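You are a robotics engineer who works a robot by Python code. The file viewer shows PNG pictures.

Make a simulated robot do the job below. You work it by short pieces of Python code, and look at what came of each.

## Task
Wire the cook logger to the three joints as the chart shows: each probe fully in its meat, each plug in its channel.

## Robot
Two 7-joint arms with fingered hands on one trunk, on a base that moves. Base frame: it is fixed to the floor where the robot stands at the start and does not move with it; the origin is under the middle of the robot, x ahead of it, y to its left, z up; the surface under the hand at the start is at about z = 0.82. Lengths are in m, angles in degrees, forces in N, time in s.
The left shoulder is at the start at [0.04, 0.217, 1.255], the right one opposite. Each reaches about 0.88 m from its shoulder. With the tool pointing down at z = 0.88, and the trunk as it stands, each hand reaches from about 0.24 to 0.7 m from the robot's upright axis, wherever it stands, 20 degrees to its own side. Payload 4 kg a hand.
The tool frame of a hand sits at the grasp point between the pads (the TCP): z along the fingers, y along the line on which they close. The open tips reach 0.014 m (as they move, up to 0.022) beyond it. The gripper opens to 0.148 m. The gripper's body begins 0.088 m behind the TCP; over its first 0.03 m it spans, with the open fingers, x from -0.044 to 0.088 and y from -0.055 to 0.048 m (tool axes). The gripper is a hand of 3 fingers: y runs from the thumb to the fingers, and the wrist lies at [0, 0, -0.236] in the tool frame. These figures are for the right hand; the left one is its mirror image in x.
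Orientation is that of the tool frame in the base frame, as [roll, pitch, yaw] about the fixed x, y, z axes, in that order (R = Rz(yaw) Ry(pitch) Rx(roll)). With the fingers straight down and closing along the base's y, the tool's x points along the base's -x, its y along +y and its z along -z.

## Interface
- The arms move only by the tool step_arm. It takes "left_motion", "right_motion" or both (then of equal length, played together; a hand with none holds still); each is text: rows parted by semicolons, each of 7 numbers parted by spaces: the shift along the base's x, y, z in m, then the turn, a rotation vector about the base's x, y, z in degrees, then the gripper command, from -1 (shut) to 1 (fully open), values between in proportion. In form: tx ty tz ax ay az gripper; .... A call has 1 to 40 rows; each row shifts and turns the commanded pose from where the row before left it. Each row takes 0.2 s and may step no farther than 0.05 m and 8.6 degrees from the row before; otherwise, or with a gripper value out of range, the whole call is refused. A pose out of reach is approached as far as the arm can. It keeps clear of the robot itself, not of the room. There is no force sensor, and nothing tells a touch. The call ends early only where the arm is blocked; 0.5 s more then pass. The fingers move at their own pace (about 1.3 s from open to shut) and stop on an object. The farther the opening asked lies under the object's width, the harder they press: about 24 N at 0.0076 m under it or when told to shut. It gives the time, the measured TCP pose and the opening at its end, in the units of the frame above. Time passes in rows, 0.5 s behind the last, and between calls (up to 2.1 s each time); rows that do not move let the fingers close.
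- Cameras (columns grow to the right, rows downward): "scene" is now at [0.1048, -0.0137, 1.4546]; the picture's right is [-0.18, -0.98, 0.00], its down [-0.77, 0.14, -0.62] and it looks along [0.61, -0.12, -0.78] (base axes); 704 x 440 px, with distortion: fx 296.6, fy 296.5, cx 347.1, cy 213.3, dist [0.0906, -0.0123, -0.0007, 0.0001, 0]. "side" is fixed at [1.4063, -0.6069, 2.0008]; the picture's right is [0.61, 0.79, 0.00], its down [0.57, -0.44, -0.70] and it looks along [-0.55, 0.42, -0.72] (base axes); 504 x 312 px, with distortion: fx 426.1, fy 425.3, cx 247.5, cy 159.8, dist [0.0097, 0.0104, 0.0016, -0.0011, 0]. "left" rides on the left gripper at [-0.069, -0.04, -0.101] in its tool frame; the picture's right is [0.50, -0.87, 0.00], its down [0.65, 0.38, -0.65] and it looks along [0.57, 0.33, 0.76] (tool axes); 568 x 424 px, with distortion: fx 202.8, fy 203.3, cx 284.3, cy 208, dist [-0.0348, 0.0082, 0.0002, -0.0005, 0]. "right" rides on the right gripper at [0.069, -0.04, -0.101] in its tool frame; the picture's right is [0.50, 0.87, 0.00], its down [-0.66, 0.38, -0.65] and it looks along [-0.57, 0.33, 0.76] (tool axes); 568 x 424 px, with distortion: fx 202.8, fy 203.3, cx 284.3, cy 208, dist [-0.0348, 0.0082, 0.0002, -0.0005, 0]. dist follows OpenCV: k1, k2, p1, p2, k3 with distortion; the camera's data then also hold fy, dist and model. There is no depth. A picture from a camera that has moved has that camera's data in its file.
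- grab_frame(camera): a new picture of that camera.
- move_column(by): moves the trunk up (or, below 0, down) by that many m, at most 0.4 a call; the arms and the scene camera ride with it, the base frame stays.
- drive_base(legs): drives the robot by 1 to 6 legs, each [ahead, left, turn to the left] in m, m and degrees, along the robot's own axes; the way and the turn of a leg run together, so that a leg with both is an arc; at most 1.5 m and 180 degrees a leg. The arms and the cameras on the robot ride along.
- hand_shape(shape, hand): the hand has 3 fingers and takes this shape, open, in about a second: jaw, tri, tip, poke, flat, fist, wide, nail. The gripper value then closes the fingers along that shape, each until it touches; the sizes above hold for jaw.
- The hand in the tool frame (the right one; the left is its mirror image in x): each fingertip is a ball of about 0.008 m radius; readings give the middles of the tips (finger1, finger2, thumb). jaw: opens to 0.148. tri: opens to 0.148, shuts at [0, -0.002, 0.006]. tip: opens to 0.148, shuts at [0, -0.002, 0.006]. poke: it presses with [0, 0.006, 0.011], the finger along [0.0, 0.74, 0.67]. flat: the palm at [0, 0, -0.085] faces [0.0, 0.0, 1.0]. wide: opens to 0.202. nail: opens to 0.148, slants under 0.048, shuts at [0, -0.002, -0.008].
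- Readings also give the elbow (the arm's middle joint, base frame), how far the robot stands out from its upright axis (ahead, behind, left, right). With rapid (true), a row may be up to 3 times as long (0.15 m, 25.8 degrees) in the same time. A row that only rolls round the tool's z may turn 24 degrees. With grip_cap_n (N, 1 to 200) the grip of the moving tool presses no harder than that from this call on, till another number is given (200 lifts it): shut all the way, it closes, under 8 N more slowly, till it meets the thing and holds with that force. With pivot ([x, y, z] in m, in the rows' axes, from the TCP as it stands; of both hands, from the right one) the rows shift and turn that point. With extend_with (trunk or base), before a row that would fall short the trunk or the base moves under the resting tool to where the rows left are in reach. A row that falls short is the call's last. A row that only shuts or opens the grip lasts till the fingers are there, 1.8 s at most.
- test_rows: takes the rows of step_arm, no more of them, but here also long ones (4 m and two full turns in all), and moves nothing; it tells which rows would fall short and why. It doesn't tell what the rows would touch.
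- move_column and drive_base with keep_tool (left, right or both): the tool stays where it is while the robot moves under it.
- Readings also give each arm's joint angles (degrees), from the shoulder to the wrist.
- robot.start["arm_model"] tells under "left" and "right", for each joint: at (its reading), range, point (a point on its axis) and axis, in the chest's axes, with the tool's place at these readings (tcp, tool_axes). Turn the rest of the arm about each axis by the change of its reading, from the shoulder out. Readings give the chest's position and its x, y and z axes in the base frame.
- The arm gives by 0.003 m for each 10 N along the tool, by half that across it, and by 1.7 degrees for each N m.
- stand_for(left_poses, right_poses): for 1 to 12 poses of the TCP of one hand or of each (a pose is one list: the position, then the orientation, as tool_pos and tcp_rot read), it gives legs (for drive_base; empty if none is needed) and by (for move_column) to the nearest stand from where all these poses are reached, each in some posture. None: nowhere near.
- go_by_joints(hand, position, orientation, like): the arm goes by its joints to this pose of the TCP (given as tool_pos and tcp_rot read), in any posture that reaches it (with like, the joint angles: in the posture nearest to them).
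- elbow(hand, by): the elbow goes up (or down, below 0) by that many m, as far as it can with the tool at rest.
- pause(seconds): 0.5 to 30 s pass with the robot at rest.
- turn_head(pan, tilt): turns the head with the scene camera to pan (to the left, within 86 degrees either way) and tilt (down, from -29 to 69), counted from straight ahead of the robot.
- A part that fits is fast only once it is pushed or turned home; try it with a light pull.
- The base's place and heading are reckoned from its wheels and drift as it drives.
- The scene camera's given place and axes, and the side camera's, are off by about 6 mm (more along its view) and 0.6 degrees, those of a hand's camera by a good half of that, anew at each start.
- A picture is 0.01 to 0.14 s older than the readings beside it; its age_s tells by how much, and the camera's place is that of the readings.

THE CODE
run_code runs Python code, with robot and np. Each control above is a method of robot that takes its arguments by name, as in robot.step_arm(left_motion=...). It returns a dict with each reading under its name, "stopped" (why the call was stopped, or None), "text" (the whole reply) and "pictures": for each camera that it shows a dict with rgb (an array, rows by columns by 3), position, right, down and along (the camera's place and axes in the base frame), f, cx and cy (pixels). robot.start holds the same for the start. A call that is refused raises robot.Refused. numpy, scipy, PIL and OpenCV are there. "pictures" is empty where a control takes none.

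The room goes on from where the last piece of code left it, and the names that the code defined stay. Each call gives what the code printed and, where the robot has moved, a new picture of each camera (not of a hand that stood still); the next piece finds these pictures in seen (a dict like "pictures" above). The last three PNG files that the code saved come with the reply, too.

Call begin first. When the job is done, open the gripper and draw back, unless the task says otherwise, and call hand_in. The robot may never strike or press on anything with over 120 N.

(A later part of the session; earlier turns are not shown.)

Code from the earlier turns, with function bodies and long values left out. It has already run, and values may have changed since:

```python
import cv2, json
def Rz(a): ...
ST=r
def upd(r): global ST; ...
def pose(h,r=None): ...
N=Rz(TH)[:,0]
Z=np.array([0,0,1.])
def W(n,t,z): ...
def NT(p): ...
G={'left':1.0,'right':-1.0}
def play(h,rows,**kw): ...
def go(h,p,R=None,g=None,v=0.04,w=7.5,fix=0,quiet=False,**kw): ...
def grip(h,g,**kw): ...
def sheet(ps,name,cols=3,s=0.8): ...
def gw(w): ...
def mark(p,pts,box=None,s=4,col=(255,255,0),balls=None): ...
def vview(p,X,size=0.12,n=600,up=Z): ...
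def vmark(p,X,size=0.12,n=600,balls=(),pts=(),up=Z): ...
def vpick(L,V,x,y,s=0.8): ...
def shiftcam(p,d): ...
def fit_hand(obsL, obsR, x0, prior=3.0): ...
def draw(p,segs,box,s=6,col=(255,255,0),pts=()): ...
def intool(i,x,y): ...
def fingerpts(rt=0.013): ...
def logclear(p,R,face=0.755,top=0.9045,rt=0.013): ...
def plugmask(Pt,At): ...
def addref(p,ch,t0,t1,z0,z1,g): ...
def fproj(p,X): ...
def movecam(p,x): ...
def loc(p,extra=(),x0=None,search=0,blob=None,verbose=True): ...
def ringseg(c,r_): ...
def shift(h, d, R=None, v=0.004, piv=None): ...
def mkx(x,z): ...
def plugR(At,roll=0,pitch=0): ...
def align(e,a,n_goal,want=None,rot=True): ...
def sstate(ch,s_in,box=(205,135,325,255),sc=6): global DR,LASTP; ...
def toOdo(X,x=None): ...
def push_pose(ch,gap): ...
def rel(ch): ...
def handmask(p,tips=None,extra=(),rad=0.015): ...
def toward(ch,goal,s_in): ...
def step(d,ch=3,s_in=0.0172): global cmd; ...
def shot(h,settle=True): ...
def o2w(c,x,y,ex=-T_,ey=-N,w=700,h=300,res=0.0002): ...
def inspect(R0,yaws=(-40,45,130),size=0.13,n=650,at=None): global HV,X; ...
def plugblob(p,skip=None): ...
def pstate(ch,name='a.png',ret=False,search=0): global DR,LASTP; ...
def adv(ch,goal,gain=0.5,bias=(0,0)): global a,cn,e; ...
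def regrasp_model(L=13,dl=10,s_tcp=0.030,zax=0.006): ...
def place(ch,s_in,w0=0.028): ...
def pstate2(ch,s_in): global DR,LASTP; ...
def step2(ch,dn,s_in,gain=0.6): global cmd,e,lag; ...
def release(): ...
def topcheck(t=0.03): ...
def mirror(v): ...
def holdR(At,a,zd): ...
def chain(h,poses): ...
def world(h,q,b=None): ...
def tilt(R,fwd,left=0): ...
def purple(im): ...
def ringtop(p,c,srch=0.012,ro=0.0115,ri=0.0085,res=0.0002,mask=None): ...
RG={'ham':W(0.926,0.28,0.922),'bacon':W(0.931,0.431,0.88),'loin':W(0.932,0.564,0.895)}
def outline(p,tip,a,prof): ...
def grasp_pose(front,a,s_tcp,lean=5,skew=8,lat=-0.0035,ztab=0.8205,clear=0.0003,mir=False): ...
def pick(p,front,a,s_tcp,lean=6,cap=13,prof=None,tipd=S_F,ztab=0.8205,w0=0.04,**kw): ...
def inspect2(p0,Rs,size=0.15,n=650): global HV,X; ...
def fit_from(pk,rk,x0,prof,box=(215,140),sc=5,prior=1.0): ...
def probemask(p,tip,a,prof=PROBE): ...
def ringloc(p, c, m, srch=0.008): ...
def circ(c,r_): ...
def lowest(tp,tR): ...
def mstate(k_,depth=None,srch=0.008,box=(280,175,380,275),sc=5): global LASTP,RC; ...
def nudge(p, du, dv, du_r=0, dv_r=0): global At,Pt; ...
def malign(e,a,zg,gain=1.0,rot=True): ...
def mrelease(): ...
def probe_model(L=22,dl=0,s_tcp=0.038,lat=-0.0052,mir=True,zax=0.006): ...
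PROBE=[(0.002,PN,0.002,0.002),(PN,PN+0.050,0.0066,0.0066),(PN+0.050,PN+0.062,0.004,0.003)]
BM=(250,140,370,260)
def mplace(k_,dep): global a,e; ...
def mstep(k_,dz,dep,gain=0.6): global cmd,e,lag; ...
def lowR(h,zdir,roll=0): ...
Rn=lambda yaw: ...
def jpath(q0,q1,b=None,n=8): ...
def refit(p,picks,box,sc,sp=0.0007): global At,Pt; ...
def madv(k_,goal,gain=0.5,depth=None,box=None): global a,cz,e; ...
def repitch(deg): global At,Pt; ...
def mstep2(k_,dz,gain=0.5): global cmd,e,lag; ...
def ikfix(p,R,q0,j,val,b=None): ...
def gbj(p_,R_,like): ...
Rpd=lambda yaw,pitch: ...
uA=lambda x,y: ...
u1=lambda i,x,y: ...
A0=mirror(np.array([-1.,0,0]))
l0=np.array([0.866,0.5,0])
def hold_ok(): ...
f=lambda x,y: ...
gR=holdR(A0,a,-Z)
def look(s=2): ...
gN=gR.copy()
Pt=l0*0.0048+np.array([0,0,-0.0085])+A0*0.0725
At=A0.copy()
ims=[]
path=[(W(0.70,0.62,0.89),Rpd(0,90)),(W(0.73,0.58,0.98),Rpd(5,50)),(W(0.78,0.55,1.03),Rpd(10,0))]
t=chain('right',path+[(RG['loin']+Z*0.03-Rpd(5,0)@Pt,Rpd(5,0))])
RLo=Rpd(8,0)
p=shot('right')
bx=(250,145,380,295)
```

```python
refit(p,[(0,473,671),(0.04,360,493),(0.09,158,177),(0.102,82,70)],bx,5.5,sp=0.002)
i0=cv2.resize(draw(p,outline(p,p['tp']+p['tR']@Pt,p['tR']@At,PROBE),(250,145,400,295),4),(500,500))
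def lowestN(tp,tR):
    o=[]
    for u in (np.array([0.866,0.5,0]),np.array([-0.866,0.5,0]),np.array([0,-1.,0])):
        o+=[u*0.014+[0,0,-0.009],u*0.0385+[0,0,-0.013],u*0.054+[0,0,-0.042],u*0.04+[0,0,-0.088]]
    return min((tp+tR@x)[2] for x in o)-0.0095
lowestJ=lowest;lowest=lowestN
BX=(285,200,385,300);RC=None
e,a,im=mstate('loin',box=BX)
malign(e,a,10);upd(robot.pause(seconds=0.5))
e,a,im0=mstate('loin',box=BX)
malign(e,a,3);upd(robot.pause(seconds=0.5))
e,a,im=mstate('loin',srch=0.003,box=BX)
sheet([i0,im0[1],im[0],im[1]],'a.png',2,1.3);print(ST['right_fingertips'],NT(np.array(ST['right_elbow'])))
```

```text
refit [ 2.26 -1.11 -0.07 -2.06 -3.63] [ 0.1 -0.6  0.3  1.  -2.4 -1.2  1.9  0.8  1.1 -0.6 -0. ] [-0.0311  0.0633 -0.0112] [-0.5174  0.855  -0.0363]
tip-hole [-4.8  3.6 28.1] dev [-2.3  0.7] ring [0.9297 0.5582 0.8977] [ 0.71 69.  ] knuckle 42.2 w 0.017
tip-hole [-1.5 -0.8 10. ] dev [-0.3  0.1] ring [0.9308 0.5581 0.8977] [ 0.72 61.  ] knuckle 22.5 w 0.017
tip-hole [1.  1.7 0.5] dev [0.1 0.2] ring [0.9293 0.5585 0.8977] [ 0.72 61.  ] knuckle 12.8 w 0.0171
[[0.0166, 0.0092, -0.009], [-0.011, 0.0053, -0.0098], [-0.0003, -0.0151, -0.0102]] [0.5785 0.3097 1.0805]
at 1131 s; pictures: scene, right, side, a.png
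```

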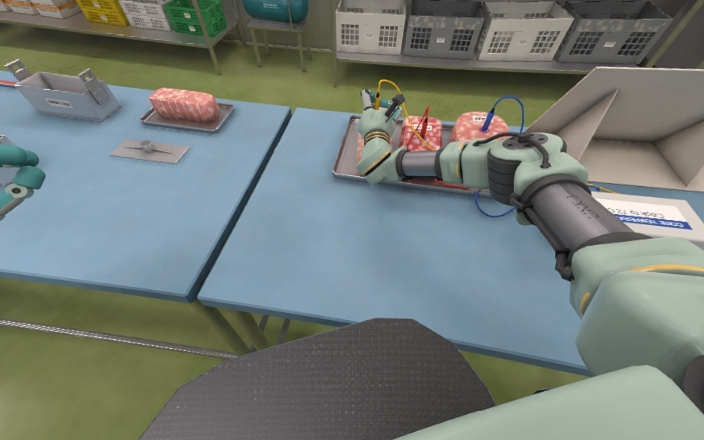

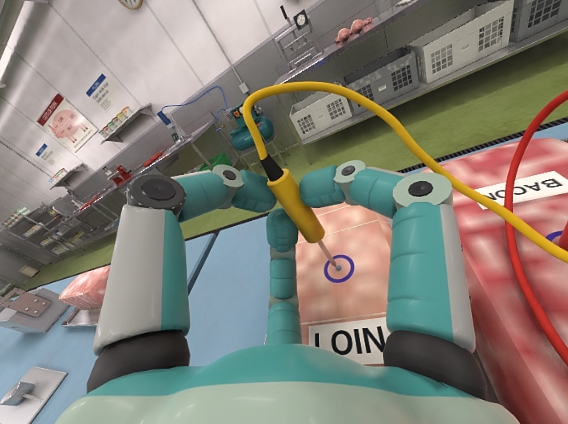

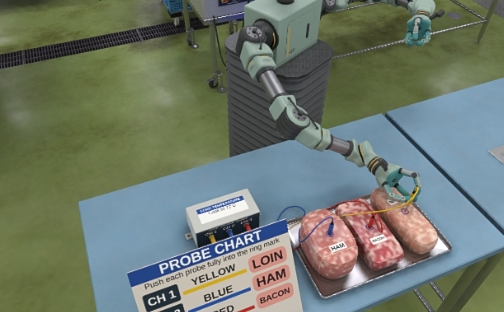

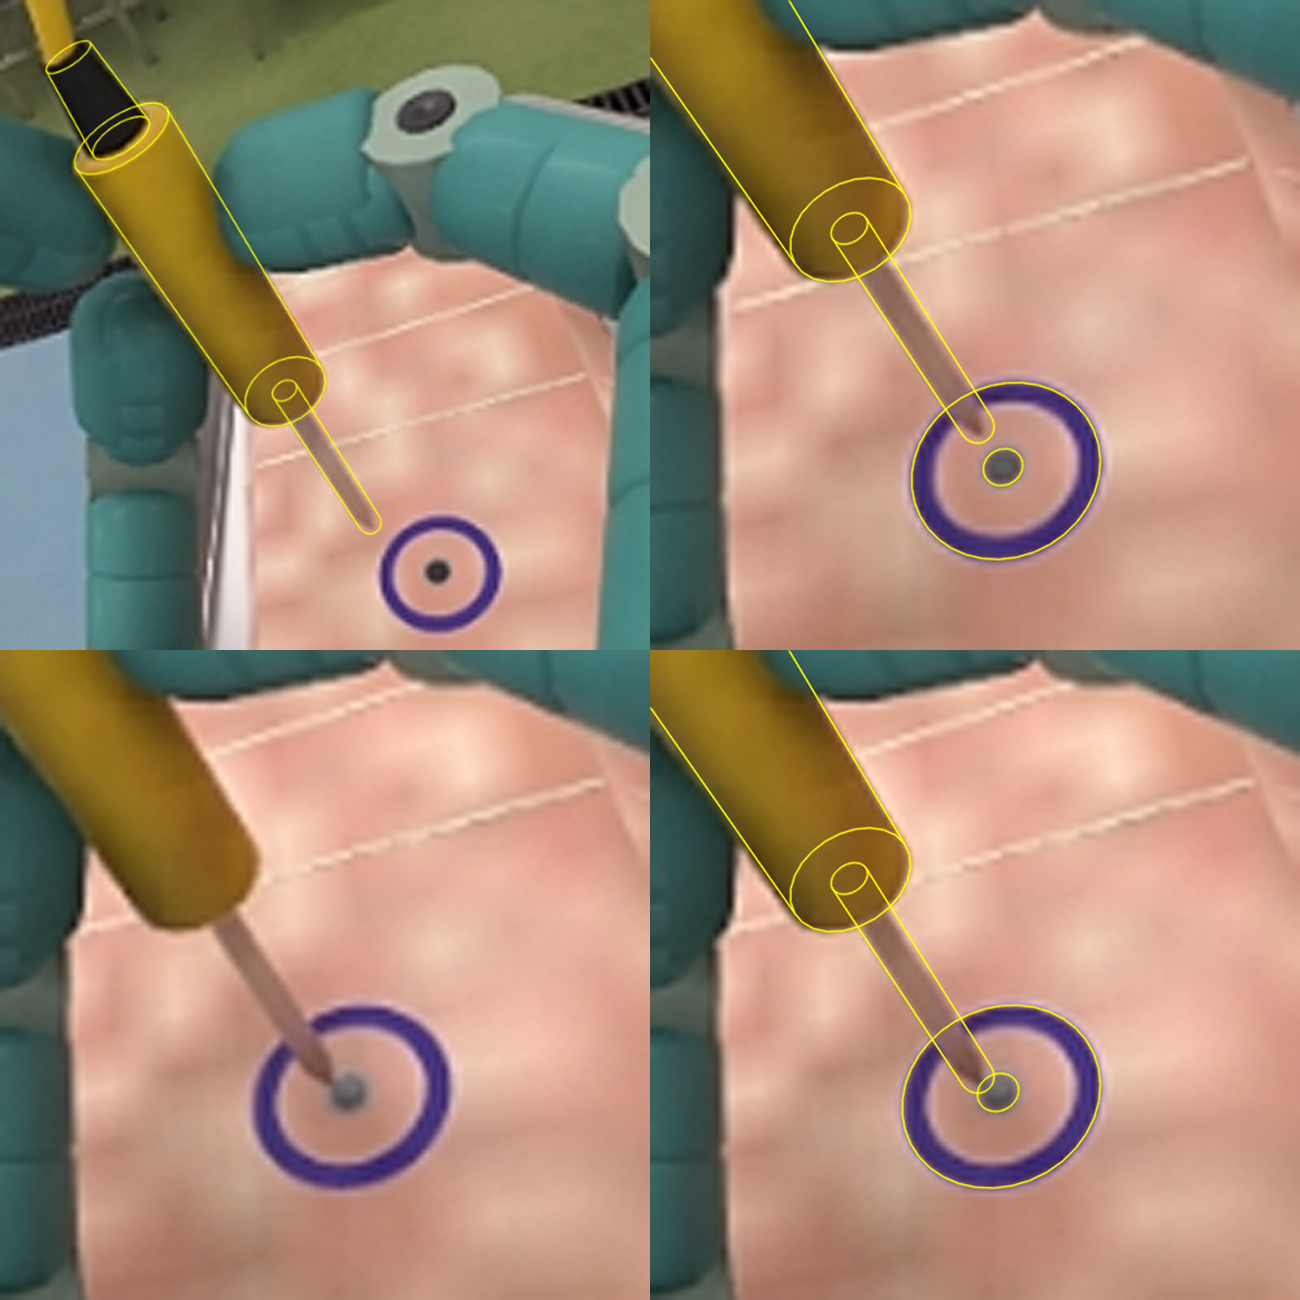

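```python
for k in range(3):
    shift('right',np.array([-0.8*e[0],-0.8*e[1],0.7*(2.0-e[2])])*1e-3,v=0.002);upd(robot.pause(seconds=0.5))
    e,a,im=mstate('loin',srch=0.003,box=BX)
    if np.hypot(e[0],e[1])<0.6:break
ims=[im[1]];cz=e[2]
if np.hypot(e[0],e[1])<0.9:
    for gl in (0,-2.5,-5,-8,-11):
        ims.append(madv('loin',gl,0.4))
        if e[2]-cz>2.2:break
sheet(ims,'a.png',3,0.95);print(ST['right_fingertips'])
```

```text
tip-hole [-0.4 -0.5  3.7] dev [0.1 0.2] ring [0.9302 0.5581 0.8977] [ 0.71 62.  ] knuckle 16.0 w 0.017
tip-hole [ 0.4 -0.1  2.3] dev [0.1 0.2] ring [0.9308 0.5581 0.8977] [ 0.71 62.  ] knuckle 14.6 w 0.017
tip-hole [-0.4 -0.1 -0.1] dev [0.2 0.1] ring [0.9312 0.5582 0.8977] [ 0.71 61.  ] knuckle 12.1 w 0.0171
    lag -0.1
tip-hole [ 0.5  0.2 -2.7] dev [0.1 0.2] ring [0.9296 0.5588 0.8977] [ 0.71 62.  ] knuckle 9.7 w 0.0169
    lag -0.2
tip-hole [ 0.2  0.2 -5.6] dev [0.1 0.2] ring [0.9297 0.5576 0.8977] [ 0.71 61.  ] knuckle 6.7 w 0.0168
    lag -0.6
tip-hole [-0.4 -0.2 -7.2] dev [0.2 0.1] ring [0.9309 0.5585 0.8977] [ 0.69 54.  ] knuckle 5.1 w 0.0168
    lag 0.8
tip-hole [  0.6  -0.3 -11.6] dev [0.1 0.2] ring [0.9301 0.5585 0.8977] [ 0.7 52. ] knuckle 0.7 w 0.0168
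    lag -0.6
[[0.0166, 0.0092, -0.009], [-0.0112, 0.0056, -0.0099], [-0.0002, -0.0136, -0.0104]]
at 1138 s; pictures: scene, right, side, a.png
```

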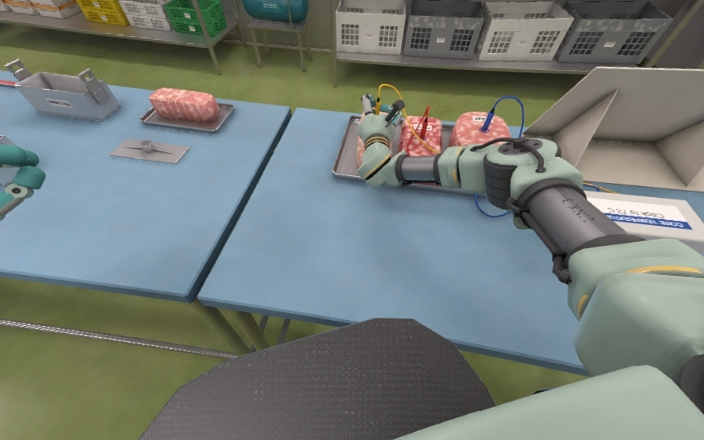

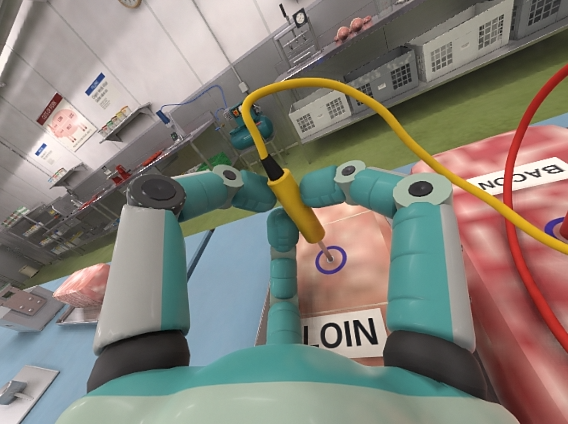

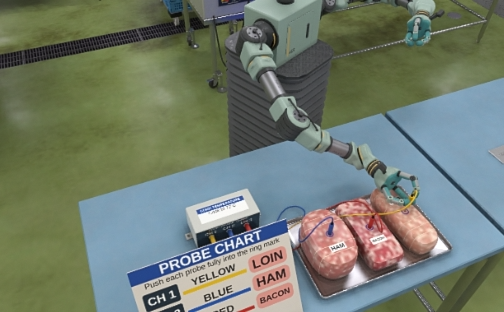

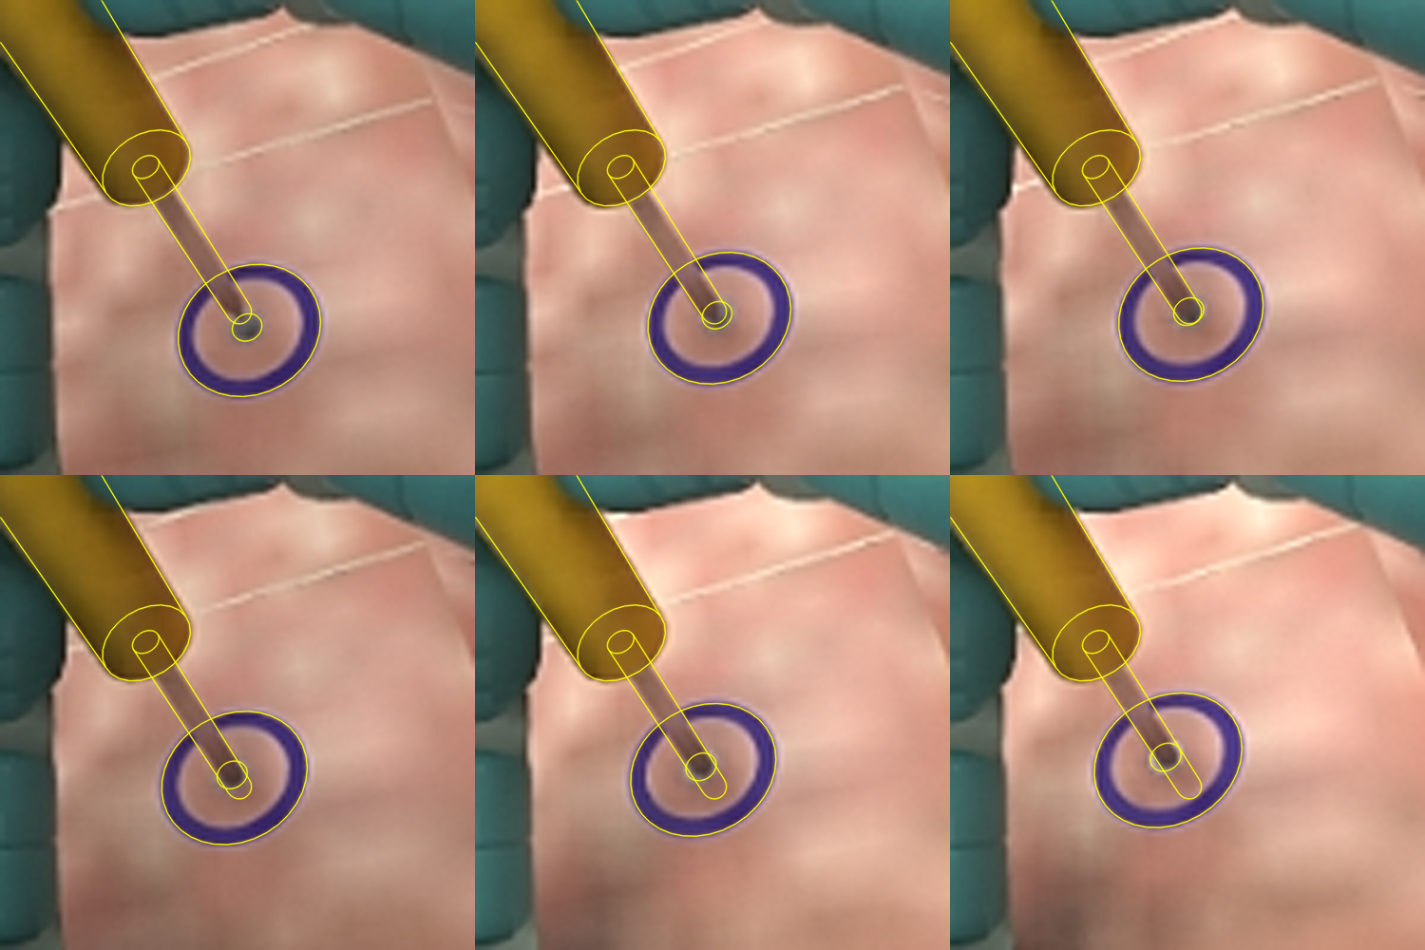

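```python
ims=[]
repitch(5);e,a,im=mstate('loin',srch=0.003,box=BX);ims.append(im[1])
ims.append(madv('loin',-14,0.4))
repitch(4);e,a,im=mstate('loin',srch=0.003,box=BX);ims.append(im[1])
for gl in (-16,-18):
    ims.append(madv('loin',gl,0.4))
    if e[2]-cz>2.5:break
ims.append(cv2.resize(draw(LASTP,outline(LASTP,LASTP['tp']+LASTP['tR']@Pt,LASTP['tR']@At,PROBE),(245,140,375,270),4),(500,500)))
sheet(ims,'a.png',3,0.95);print(ST['right_fingertips'])
```

```text
tool pitch -2.9 [[0.0166, 0.0092, -0.009], [-0.0112, 0.0056, -0.0099], [-0.0002, -0.0136, -0.0104]]
tip-hole [  0.5  -1.  -11.3] dev [ 0.  -0.1] ring [0.9304 0.558  0.8977] [ 0.72 51.  ] knuckle 3.8 w 0.0168
tip-hole [  0.1  -0.8 -13.2] dev [ 0.  -0.1] ring [0.9297 0.5574 0.8977] [ 0.72 52.  ] knuckle 2.0 w 0.0168
    lag 0.8
tool pitch -6.6 [[0.0166, 0.0092, -0.009], [-0.0112, 0.0056, -0.0099], [-0.0002, -0.0136, -0.0104]]
tip-hole [ -0.3   0.9 -13.7] dev [0.4 0.1] ring [0.9303 0.5567 0.8977] [ 0.73 51.  ] knuckle 3.9 w 0.0168
tip-hole [ -0.4  -0.4 -14.1] dev [0.3 0.1] ring [0.9307 0.5587 0.8977] [ 0.73 51.  ] knuckle 3.6 w 0.0169
    lag 1.9
tip-hole [  0.1  -0.1 -16.4] dev [0.3 0.2] ring [0.9301 0.5575 0.8977] [ 0.73 51.  ] knuckle 1.2 w 0.0169
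    lag 1.6
[[0.0157, 0.0081, -0.0086], [-0.0106, 0.0036, -0.0093], [0.0005, -0.0153, -0.0097]]
at 1143 s; pictures: scene, right, side, a.png
```

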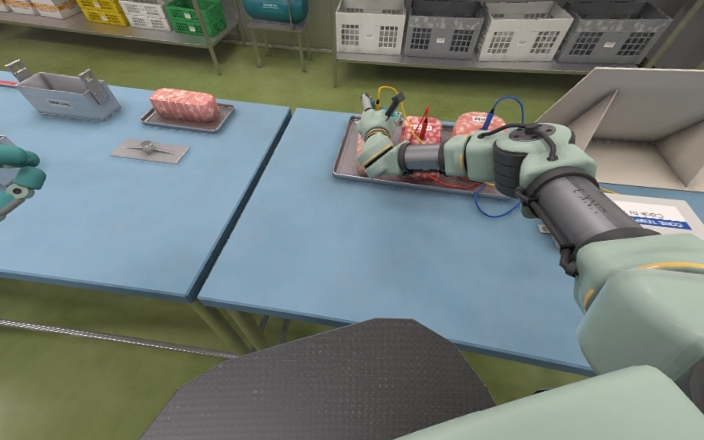

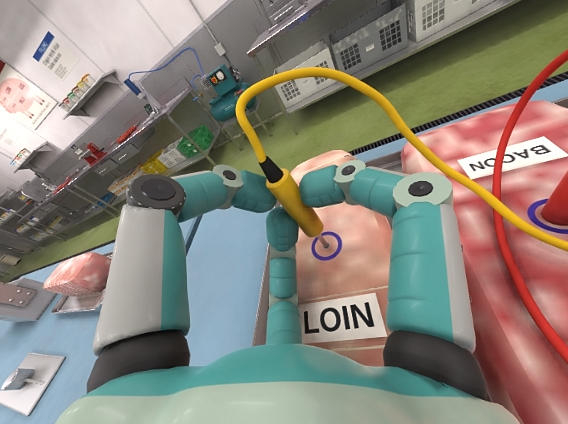

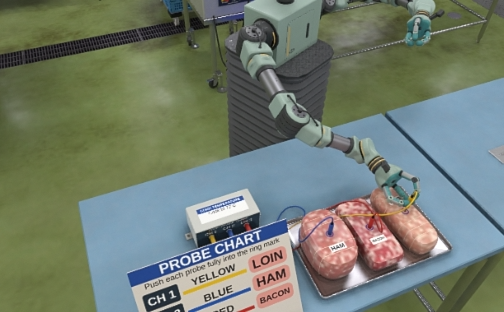

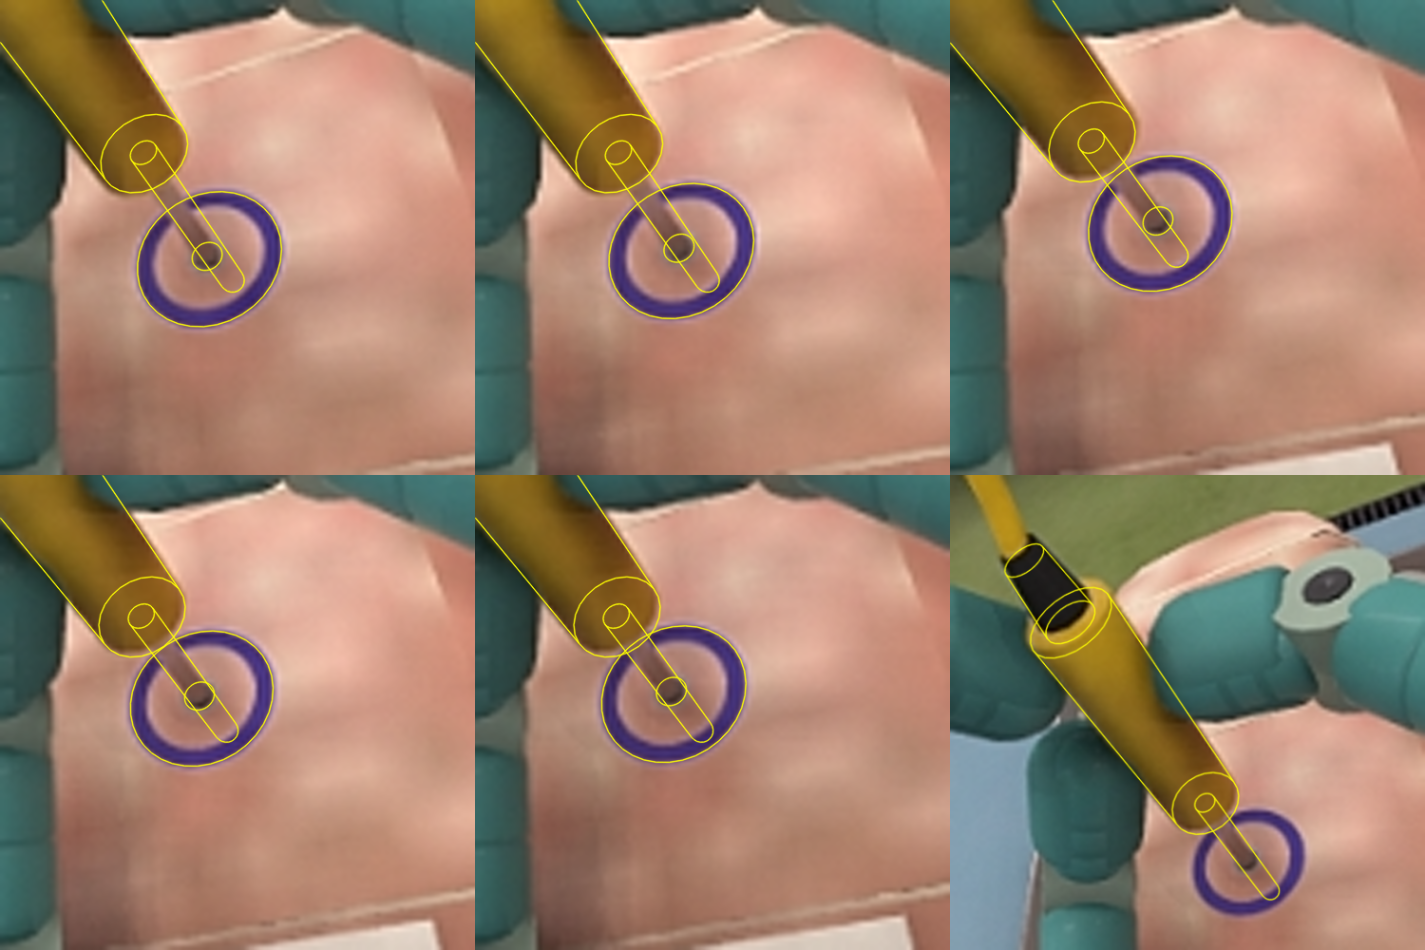

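```python
shift('right',[0,0,0.0018],v=0.002)
grip('right',gw(0.021))
play('right',[np.r_[0,0,0.002,0,0,0,gw(0.024)],np.r_[0,0,0.002,0,0,0,gw(0.027)]])
z=pose('right')[1][:,2]
shift('right',NT(-0.02*z+Z*0.002),v=0.005)
p1=shot('right')
shift('right',NT(-0.07*z+Z*0.02),v=0.012)
p2=shot('right');dep=0.015
sheet([draw(p_,outline(p_,RC-Z*dep,-Z,PROBE)+[circ(RC,0.012)],b_,4) for p_,b_ in ((p1,(230,100,390,260)),(p2,(220,50,380,210)))],'a.png',2,1)
```

```text
right nail w 0.0197 [[0.0185, 0.0098, -0.008], [-0.0115, 0.0044, -0.0109], [0.0004, -0.0155, -0.0101]]
at 1150 s; pictures: scene, right, side, a.png
```

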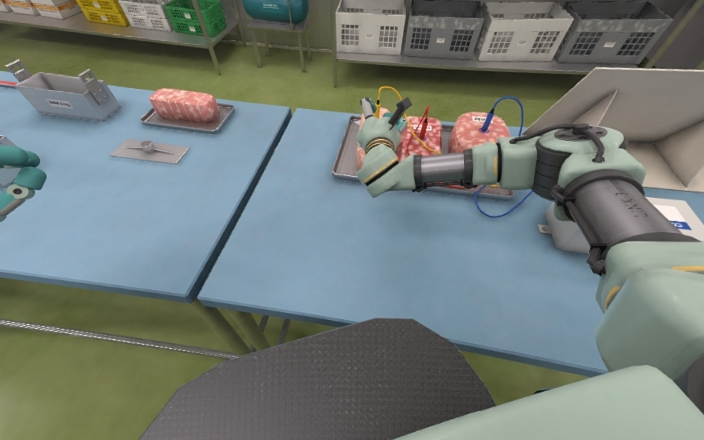

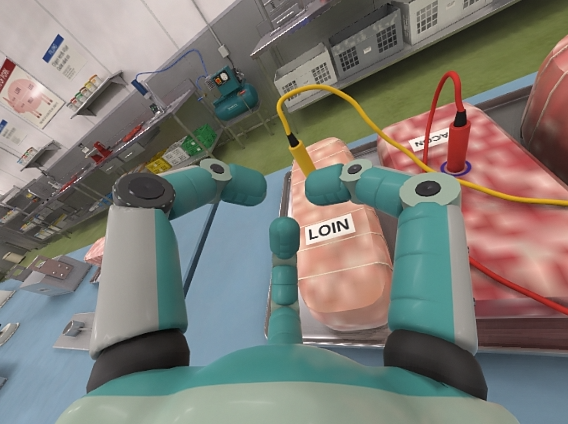

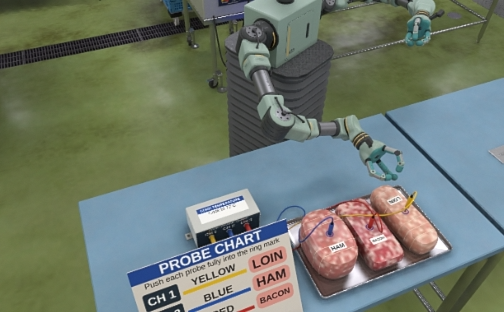

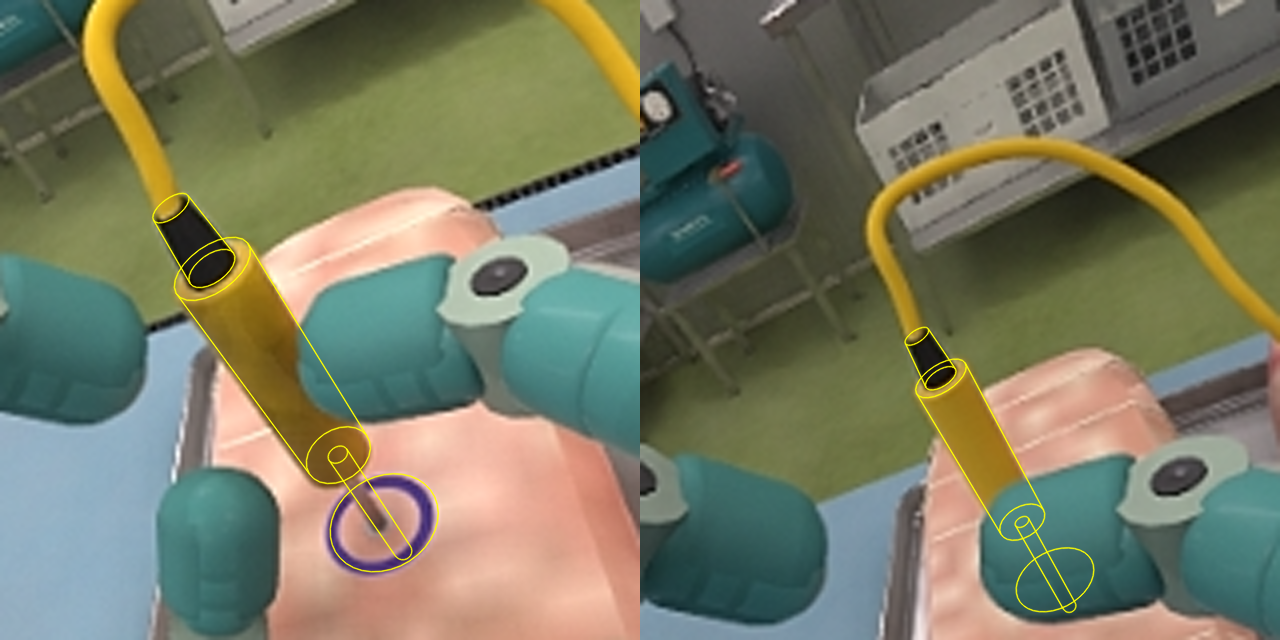

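```python
lowest=lowestJ
Pt,At=probe_model(22,0,0.037,zax=0.0060);RB2=holdR(At,-Z,Rz(8)@N)
pg=RC-Z*dep-RB2@Pt
go('right',pg-0.13*RB2[:,2]+Z*0.02,RB2,v=0.012,w=4)
upd(robot.hand_shape(shape='jaw',hand='right'));G['right']=1.0;grip('right',gw(0.03))
go('right',pg-0.04*RB2[:,2],RB2,v=0.015)
go('right',pg-0.014*RB2[:,2],RB2,v=0.008)
e,a,im=mstate('loin',dep,srch=0.003,box=BM,sc=4)
want=NT(-0.004*RB2[:,2])*1000+[0,0,-dep*1000];shift('right',(want-e)*1e-3,v=0.004)
im=mplace('loin',dep);print(ST['right_fingertips'],NT(np.array(ST['right_elbow'])))
sheet([im],'a.png',1,1.5)
```

```text
right at NT [0.8048 0.5438 1.0315] err mm [-0.2  1.3 -0.9] deg [ 0.1  0.1 -0.1] w 0.0264 q [81.4, 41.6, -91.0, 112.2, 45.6, -104.2, -84.6]
right jaw w 0.0304 [[0.0181, 0.01, 0.0058], [-0.0187, 0.0103, 0.0043], [0.0006, -0.024, 0.0067]]
right at NT [0.8853 0.5577 0.9752] err mm [ 1.9 -1.   1.7] deg [ 0.2 -0.3 -0.1] w 0.0307 q [78.8, 36.4, -94.5, 89.8, 33.7, -81.1, -93.3]
right at NT [0.9093 0.5587 0.9687] err mm [ 1.8  1.4 -1.5] deg [-0.2  0.1  0.3] w 0.0307 q [78.7, 34.3, -95.0, 82.4, 31.3, -74.8, -95.3]
tip-hole [-14.   -3.1  -9.2] dev [0.  0.2] ring [0.9304 0.558  0.8977] [ 0.66 32.  ] knuckle 37.6 w 0.0307
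tip-hole [ -3.1   1.2 -12.2] dev [0.  0.2] ring [0.9299 0.5584 0.8977] [ 0.68 45.  ] knuckle 34.5 w 0.0307
tip-hole [  0.9  -0.5 -15.6] dev [0.  0.2] ring [0.9303 0.5575 0.8977] [ 0.68 45.  ] knuckle 31.2 w 0.0307
[[0.0194, 0.0123, 0.006], [-0.0204, 0.0115, 0.0058], [-0.0001, -0.0234, 0.0058]] [0.587  0.2851 1.1208]
at 1160 s; pictures: scene, right, side, a.png
```

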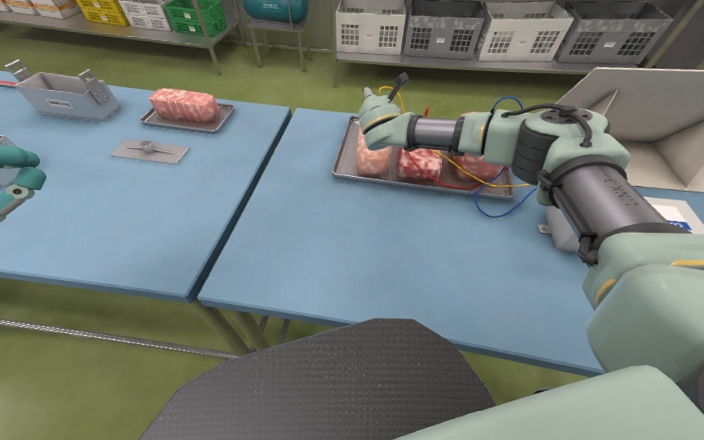

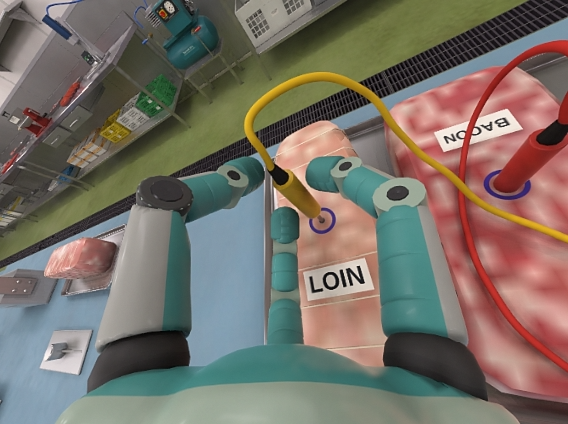

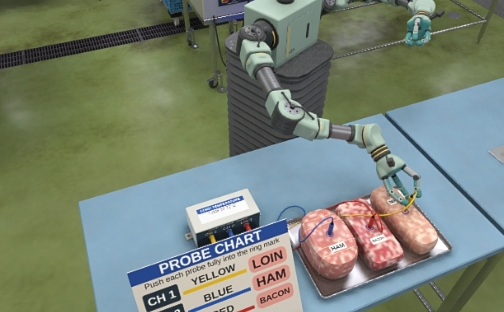

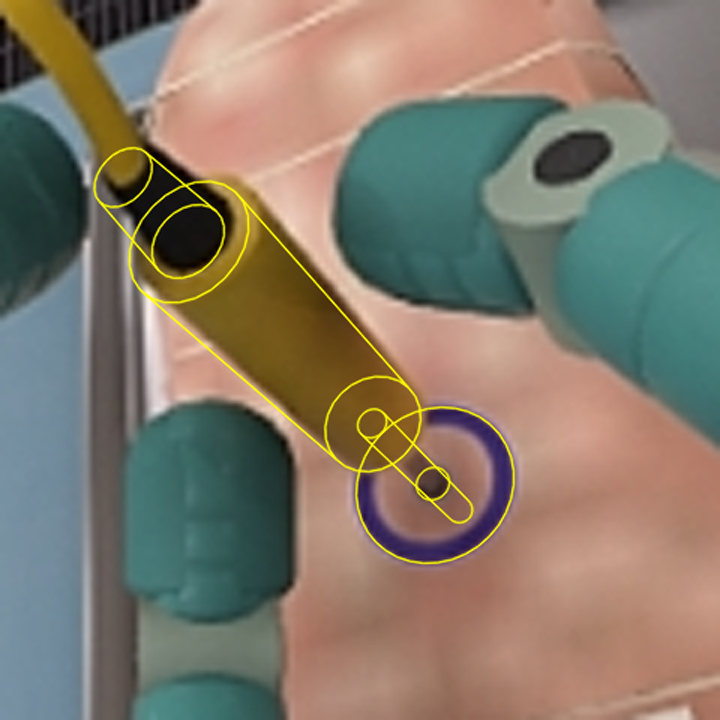

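```python
shift('right',[-0.0006,0.0004,0.0003],v=0.002)
e,a,im=mstate('loin',dep,srch=0.001,box=BM,sc=4);cmd=e.copy()
grip('right',-1,grip_cap_n=20);upd(robot.pause(seconds=0.5))
e,a,im=mstate('loin',None,srch=0.001,box=BM,sc=4);lag=e-cmd;print(lag,ST['right_fingertips'])
ims=[im[1]]
for k in range(9):
    ims.append(mstep2('loin',-2,0))
    if lag[2]>6.0 or ST['right_width']<0.009:break
sheet(ims[:1]+ims[-5:],'a.png',3,1)
```

```text
tip-hole [  1.   -0.4 -15.3] dev [0.  0.2] ring [0.9303 0.5575 0.8977] [ 0.69 44.  ] knuckle 31.4 w 0.0307
right jaw w 0.0166 [[0.0157, 0.0086, 0.0059], [-0.0066, 0.0004, 0.0003], [0.0001, -0.0115, 0.0029]]
tip-hole [  0.6  -0.1 -15.4] dev [0.  0.2] ring [0.93   0.5579 0.8977] [ 0.71 45.  ] knuckle 31.4 w 0.0168
[-0.4653  0.2504 -0.077 ] [[0.0157, 0.0086, 0.0059], [-0.0066, 0.0004, 0.0003], [0.0001, -0.0115, 0.0029]]
tip-hole [ -0.7   0.2 -14.7] dev [0.1 0.4] ring [0.9317 0.5585 0.8977] [ 0.69 45.  ] knuckle 32.1 w 0.0166
     lag [-1.7  0.6  2.6] [[0.0155, 0.0065, 0.0059], [-0.0074, 0.0013, 0.0013], [0.0001, -0.0095, 0.003]]
tip-hole [  0.2   0.3 -16.1] dev [0.2 0.4] ring [0.9303 0.5585 0.8977] [ 0.69 45.  ] knuckle 30.6 w 0.0166
     lag [-0.8  0.6  3.3] [[0.0165, 0.0074, 0.0057], [-0.0076, 0.0004, 0.0016], [0.0002, -0.0115, 0.0027]]
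tip-hole [  0.4   0.4 -18.4] dev [0.1 0.3] ring [0.9306 0.558  0.8977] [ 0.7 43. ] knuckle 28.3 w 0.0166
     lag [-0.7  0.8  3. ] [[0.0164, 0.008, 0.0049], [-0.0076, 0.0004, 0.0016], [0.0002, -0.0115, 0.0027]]
tip-hole [  0.1   0.5 -19.3] dev [0.2 0.3] ring [0.9301 0.5575 0.8977] [ 0.71 42.  ] knuckle 27.3 w 0.0166
     lag [-0.9  0.8  4.1] [[0.0159, 0.0067, 0.0055], [-0.0076, 0.0004, 0.0016], [0.0002, -0.0115, 0.0027]]
tip-hole [  0.3   0.3 -19.8] dev [0.4 0.4] ring [0.9308 0.5583 0.8977] [ 0.71 42.  ] knuckle 26.6 w 0.0166
     lag [-0.7  0.6  5.5] [[0.0159, 0.0067, 0.0055], [-0.0076, 0.0004, 0.0016], [0.0002, -0.0115, 0.0027]]
tip-hole [  1.1   0.5 -21.8] dev [0.3 0.4] ring [0.9295 0.5583 0.8977] [ 0.72 42.  ] knuckle 24.7 w 0.0166
     lag [0.1 0.8 5.5] [[0.0159, 0.0067, 0.0055], [-0.0076, 0.0004, 0.0016], [0.0002, -0.0115, 0.0027]]
tip-hole [  0.9   0.4 -22.2] dev [0.4 0.4] ring [0.9297 0.5584 0.8977] [ 0.72 40.  ] knuckle 24.3 w 0.0167
     lag [-0.1  0.7  7.1] [[0.0159, 0.0067, 0.0055], [-0.0057, 0.0004, 0.0009], [0.0002, -0.0115, 0.0027]]
at 1170 s; pictures: scene, right, side, a.png
```

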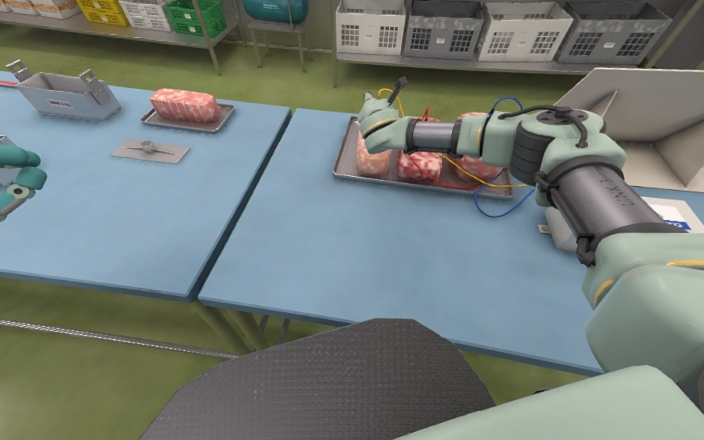

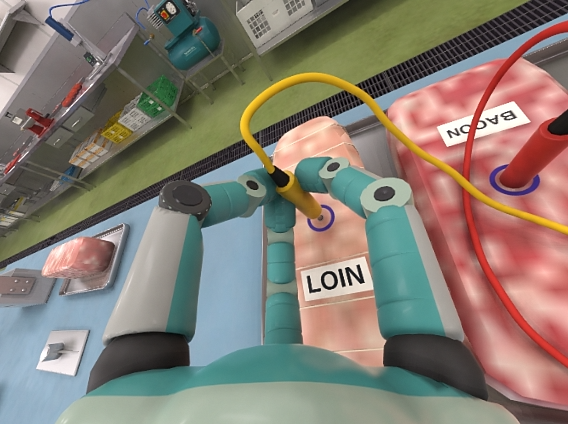

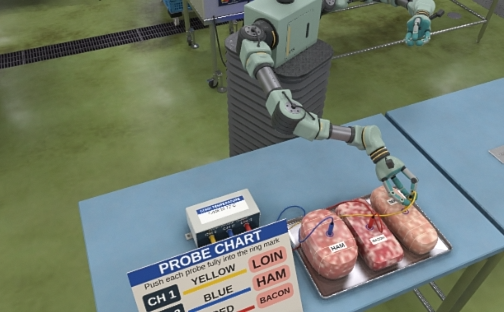

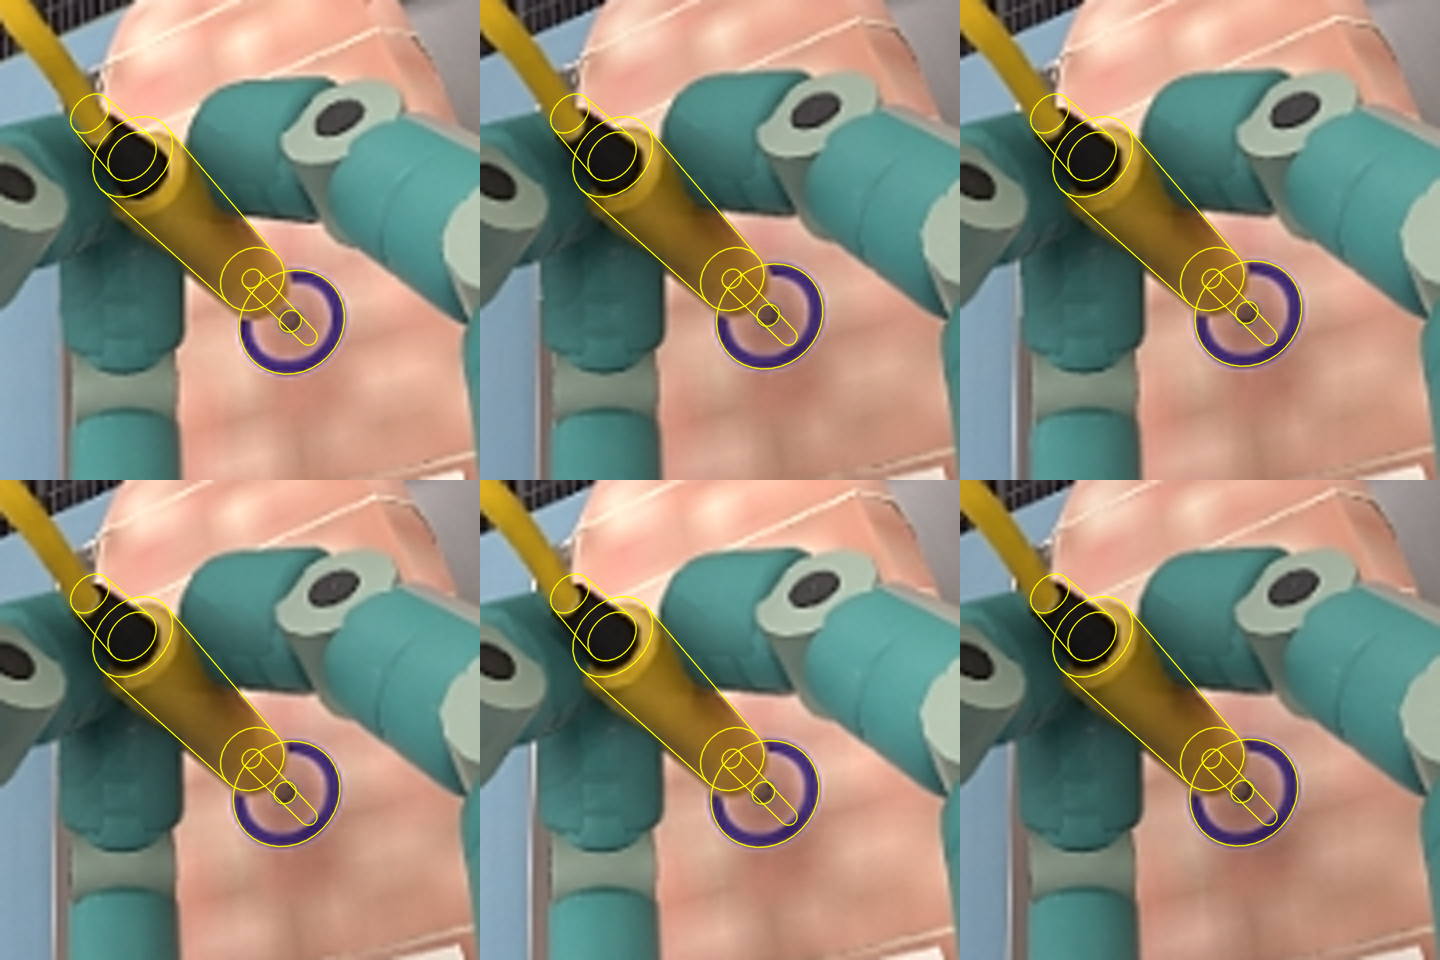

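```python
def wig(k_,dn,dt,dz=0):
    global cmd,lag,e
    d_=np.array([dn,dt,dz],float);shift('right',d_*1e-3,v=0.001);cmd=cmd+d_
    e,a,im=mstate(k_,None,srch=0.001,box=BM,sc=4);lag=e-cmd;print('     cmd',cmd.round(1),'lag',lag.round(1));return im[1]
ims=[wig('loin',0,-1.2),wig('loin',0,-1.0),wig('loin',1.2,0.6),wig('loin',-2.4,0)]
sheet(ims,'a.png',2,1);print(ST['right_fingertips'])
```

```text
tip-hole [  0.9   0.2 -22.7] dev [0.5 0.5] ring [0.9302 0.5589 0.8977] [ 0.73 40.  ] knuckle 23.6 w 0.0167
     cmd [  1.   -1.6 -29.3] lag [-0.2  1.8  6.6]
tip-hole [  0.8  -0.  -22.9] dev [0.5 0.5] ring [0.9302 0.5589 0.8977] [ 0.72 40.  ] knuckle 23.4 w 0.0167
     cmd [  1.   -2.6 -29.3] lag [-0.2  2.6  6.4]
tip-hole [  1.3  -0.1 -23.2] dev [0.5 0.5] ring [0.9302 0.5589 0.8977] [ 0.72 39.  ] knuckle 23.1 w 0.0172
     cmd [  2.2  -2.  -29.3] lag [-1.   1.9  6.1]
tip-hole [  0.7   0.1 -23.5] dev [0.4 0.5] ring [0.931  0.5583 0.8977] [ 0.73 38.  ] knuckle 23.0 w 0.0172
     cmd [ -0.2  -2.  -29.3] lag [0.8 2.  5.8]
[[0.0158, 0.0048, 0.0046], [-0.0061, -0.0009, 0.001], [0.0002, -0.0115, 0.0027]]
at 1175 s; pictures: scene, side, a.png
```

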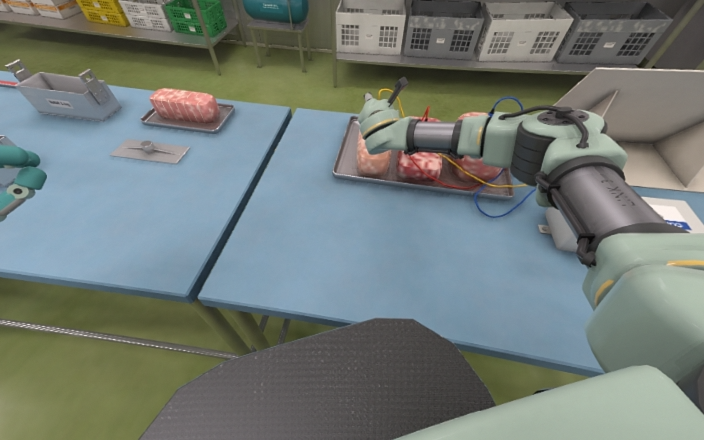

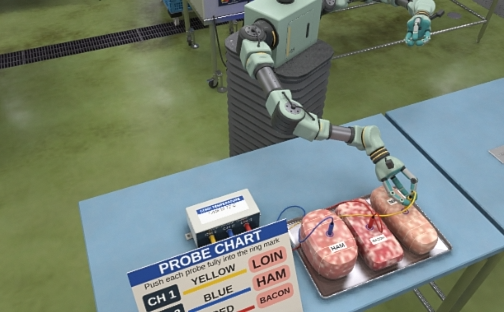

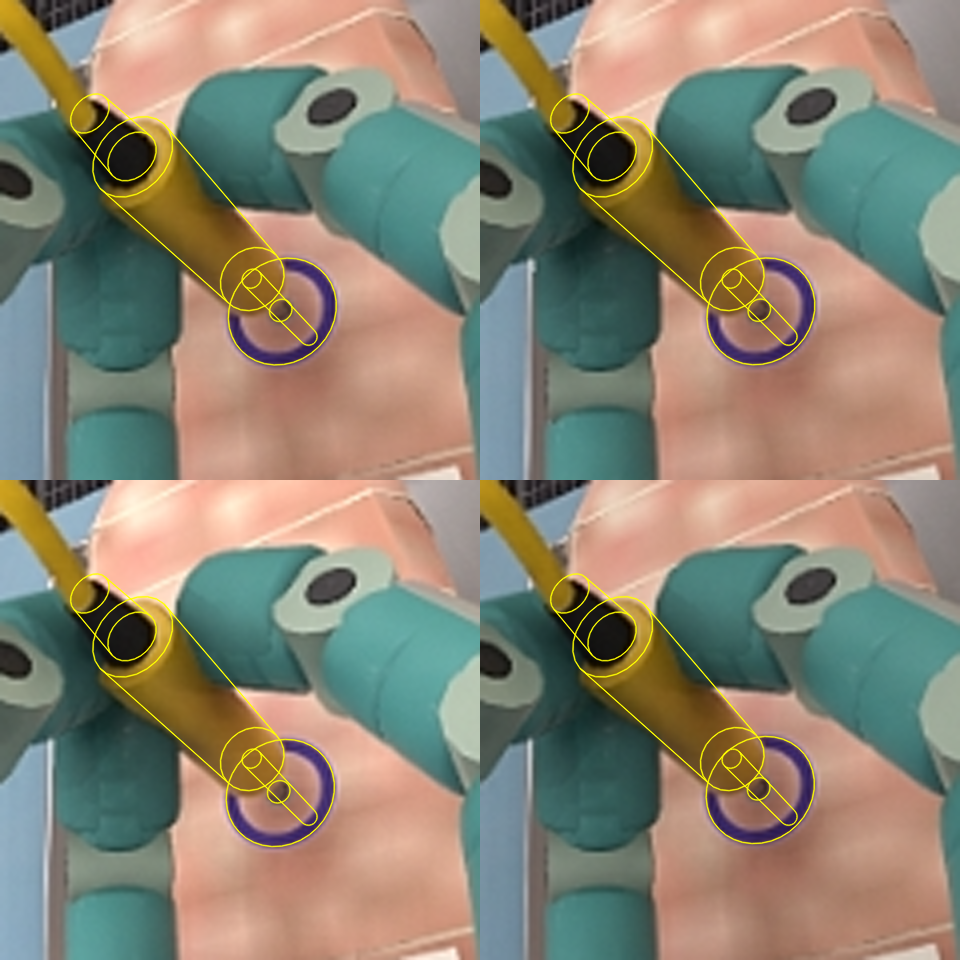

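```python
ims=[wig('loin',0.8,2.0),wig('loin',0,1.2),wig('loin',0,0.8)]
sheet(ims,'a.png',3,1);print(ST['right_fingertips'])
```

```text
tip-hole [  0.8   0.2 -23.6] dev [0.4 0.4] ring [0.9309 0.5585 0.8977] [ 0.72 39.  ] knuckle 22.9 w 0.0171
     cmd [  0.6   0.  -29.3] lag [0.2 0.1 5.7]
tip-hole [  1.1   0.9 -24.2] dev [0.4 0.3] ring [0.9303 0.5577 0.8977] [ 0.71 40.  ] knuckle 22.2 w 0.0168
     cmd [  0.6   1.2 -29.3] lag [ 0.5 -0.3  5.2]
tip-hole [  1.3   1.3 -24.2] dev [0.4 0.3] ring [0.9303 0.5577 0.8977] [ 0.72 40.  ] knuckle 22.1 w 0.0168
     cmd [  0.6   2.  -29.3] lag [ 0.7 -0.7  5.1]
[[0.0158, 0.0048, 0.0046], [-0.0061, -0.0009, 0.001], [0.0002, -0.0115, 0.0027]]
at 1178 s; pictures: scene, side, a.png
```

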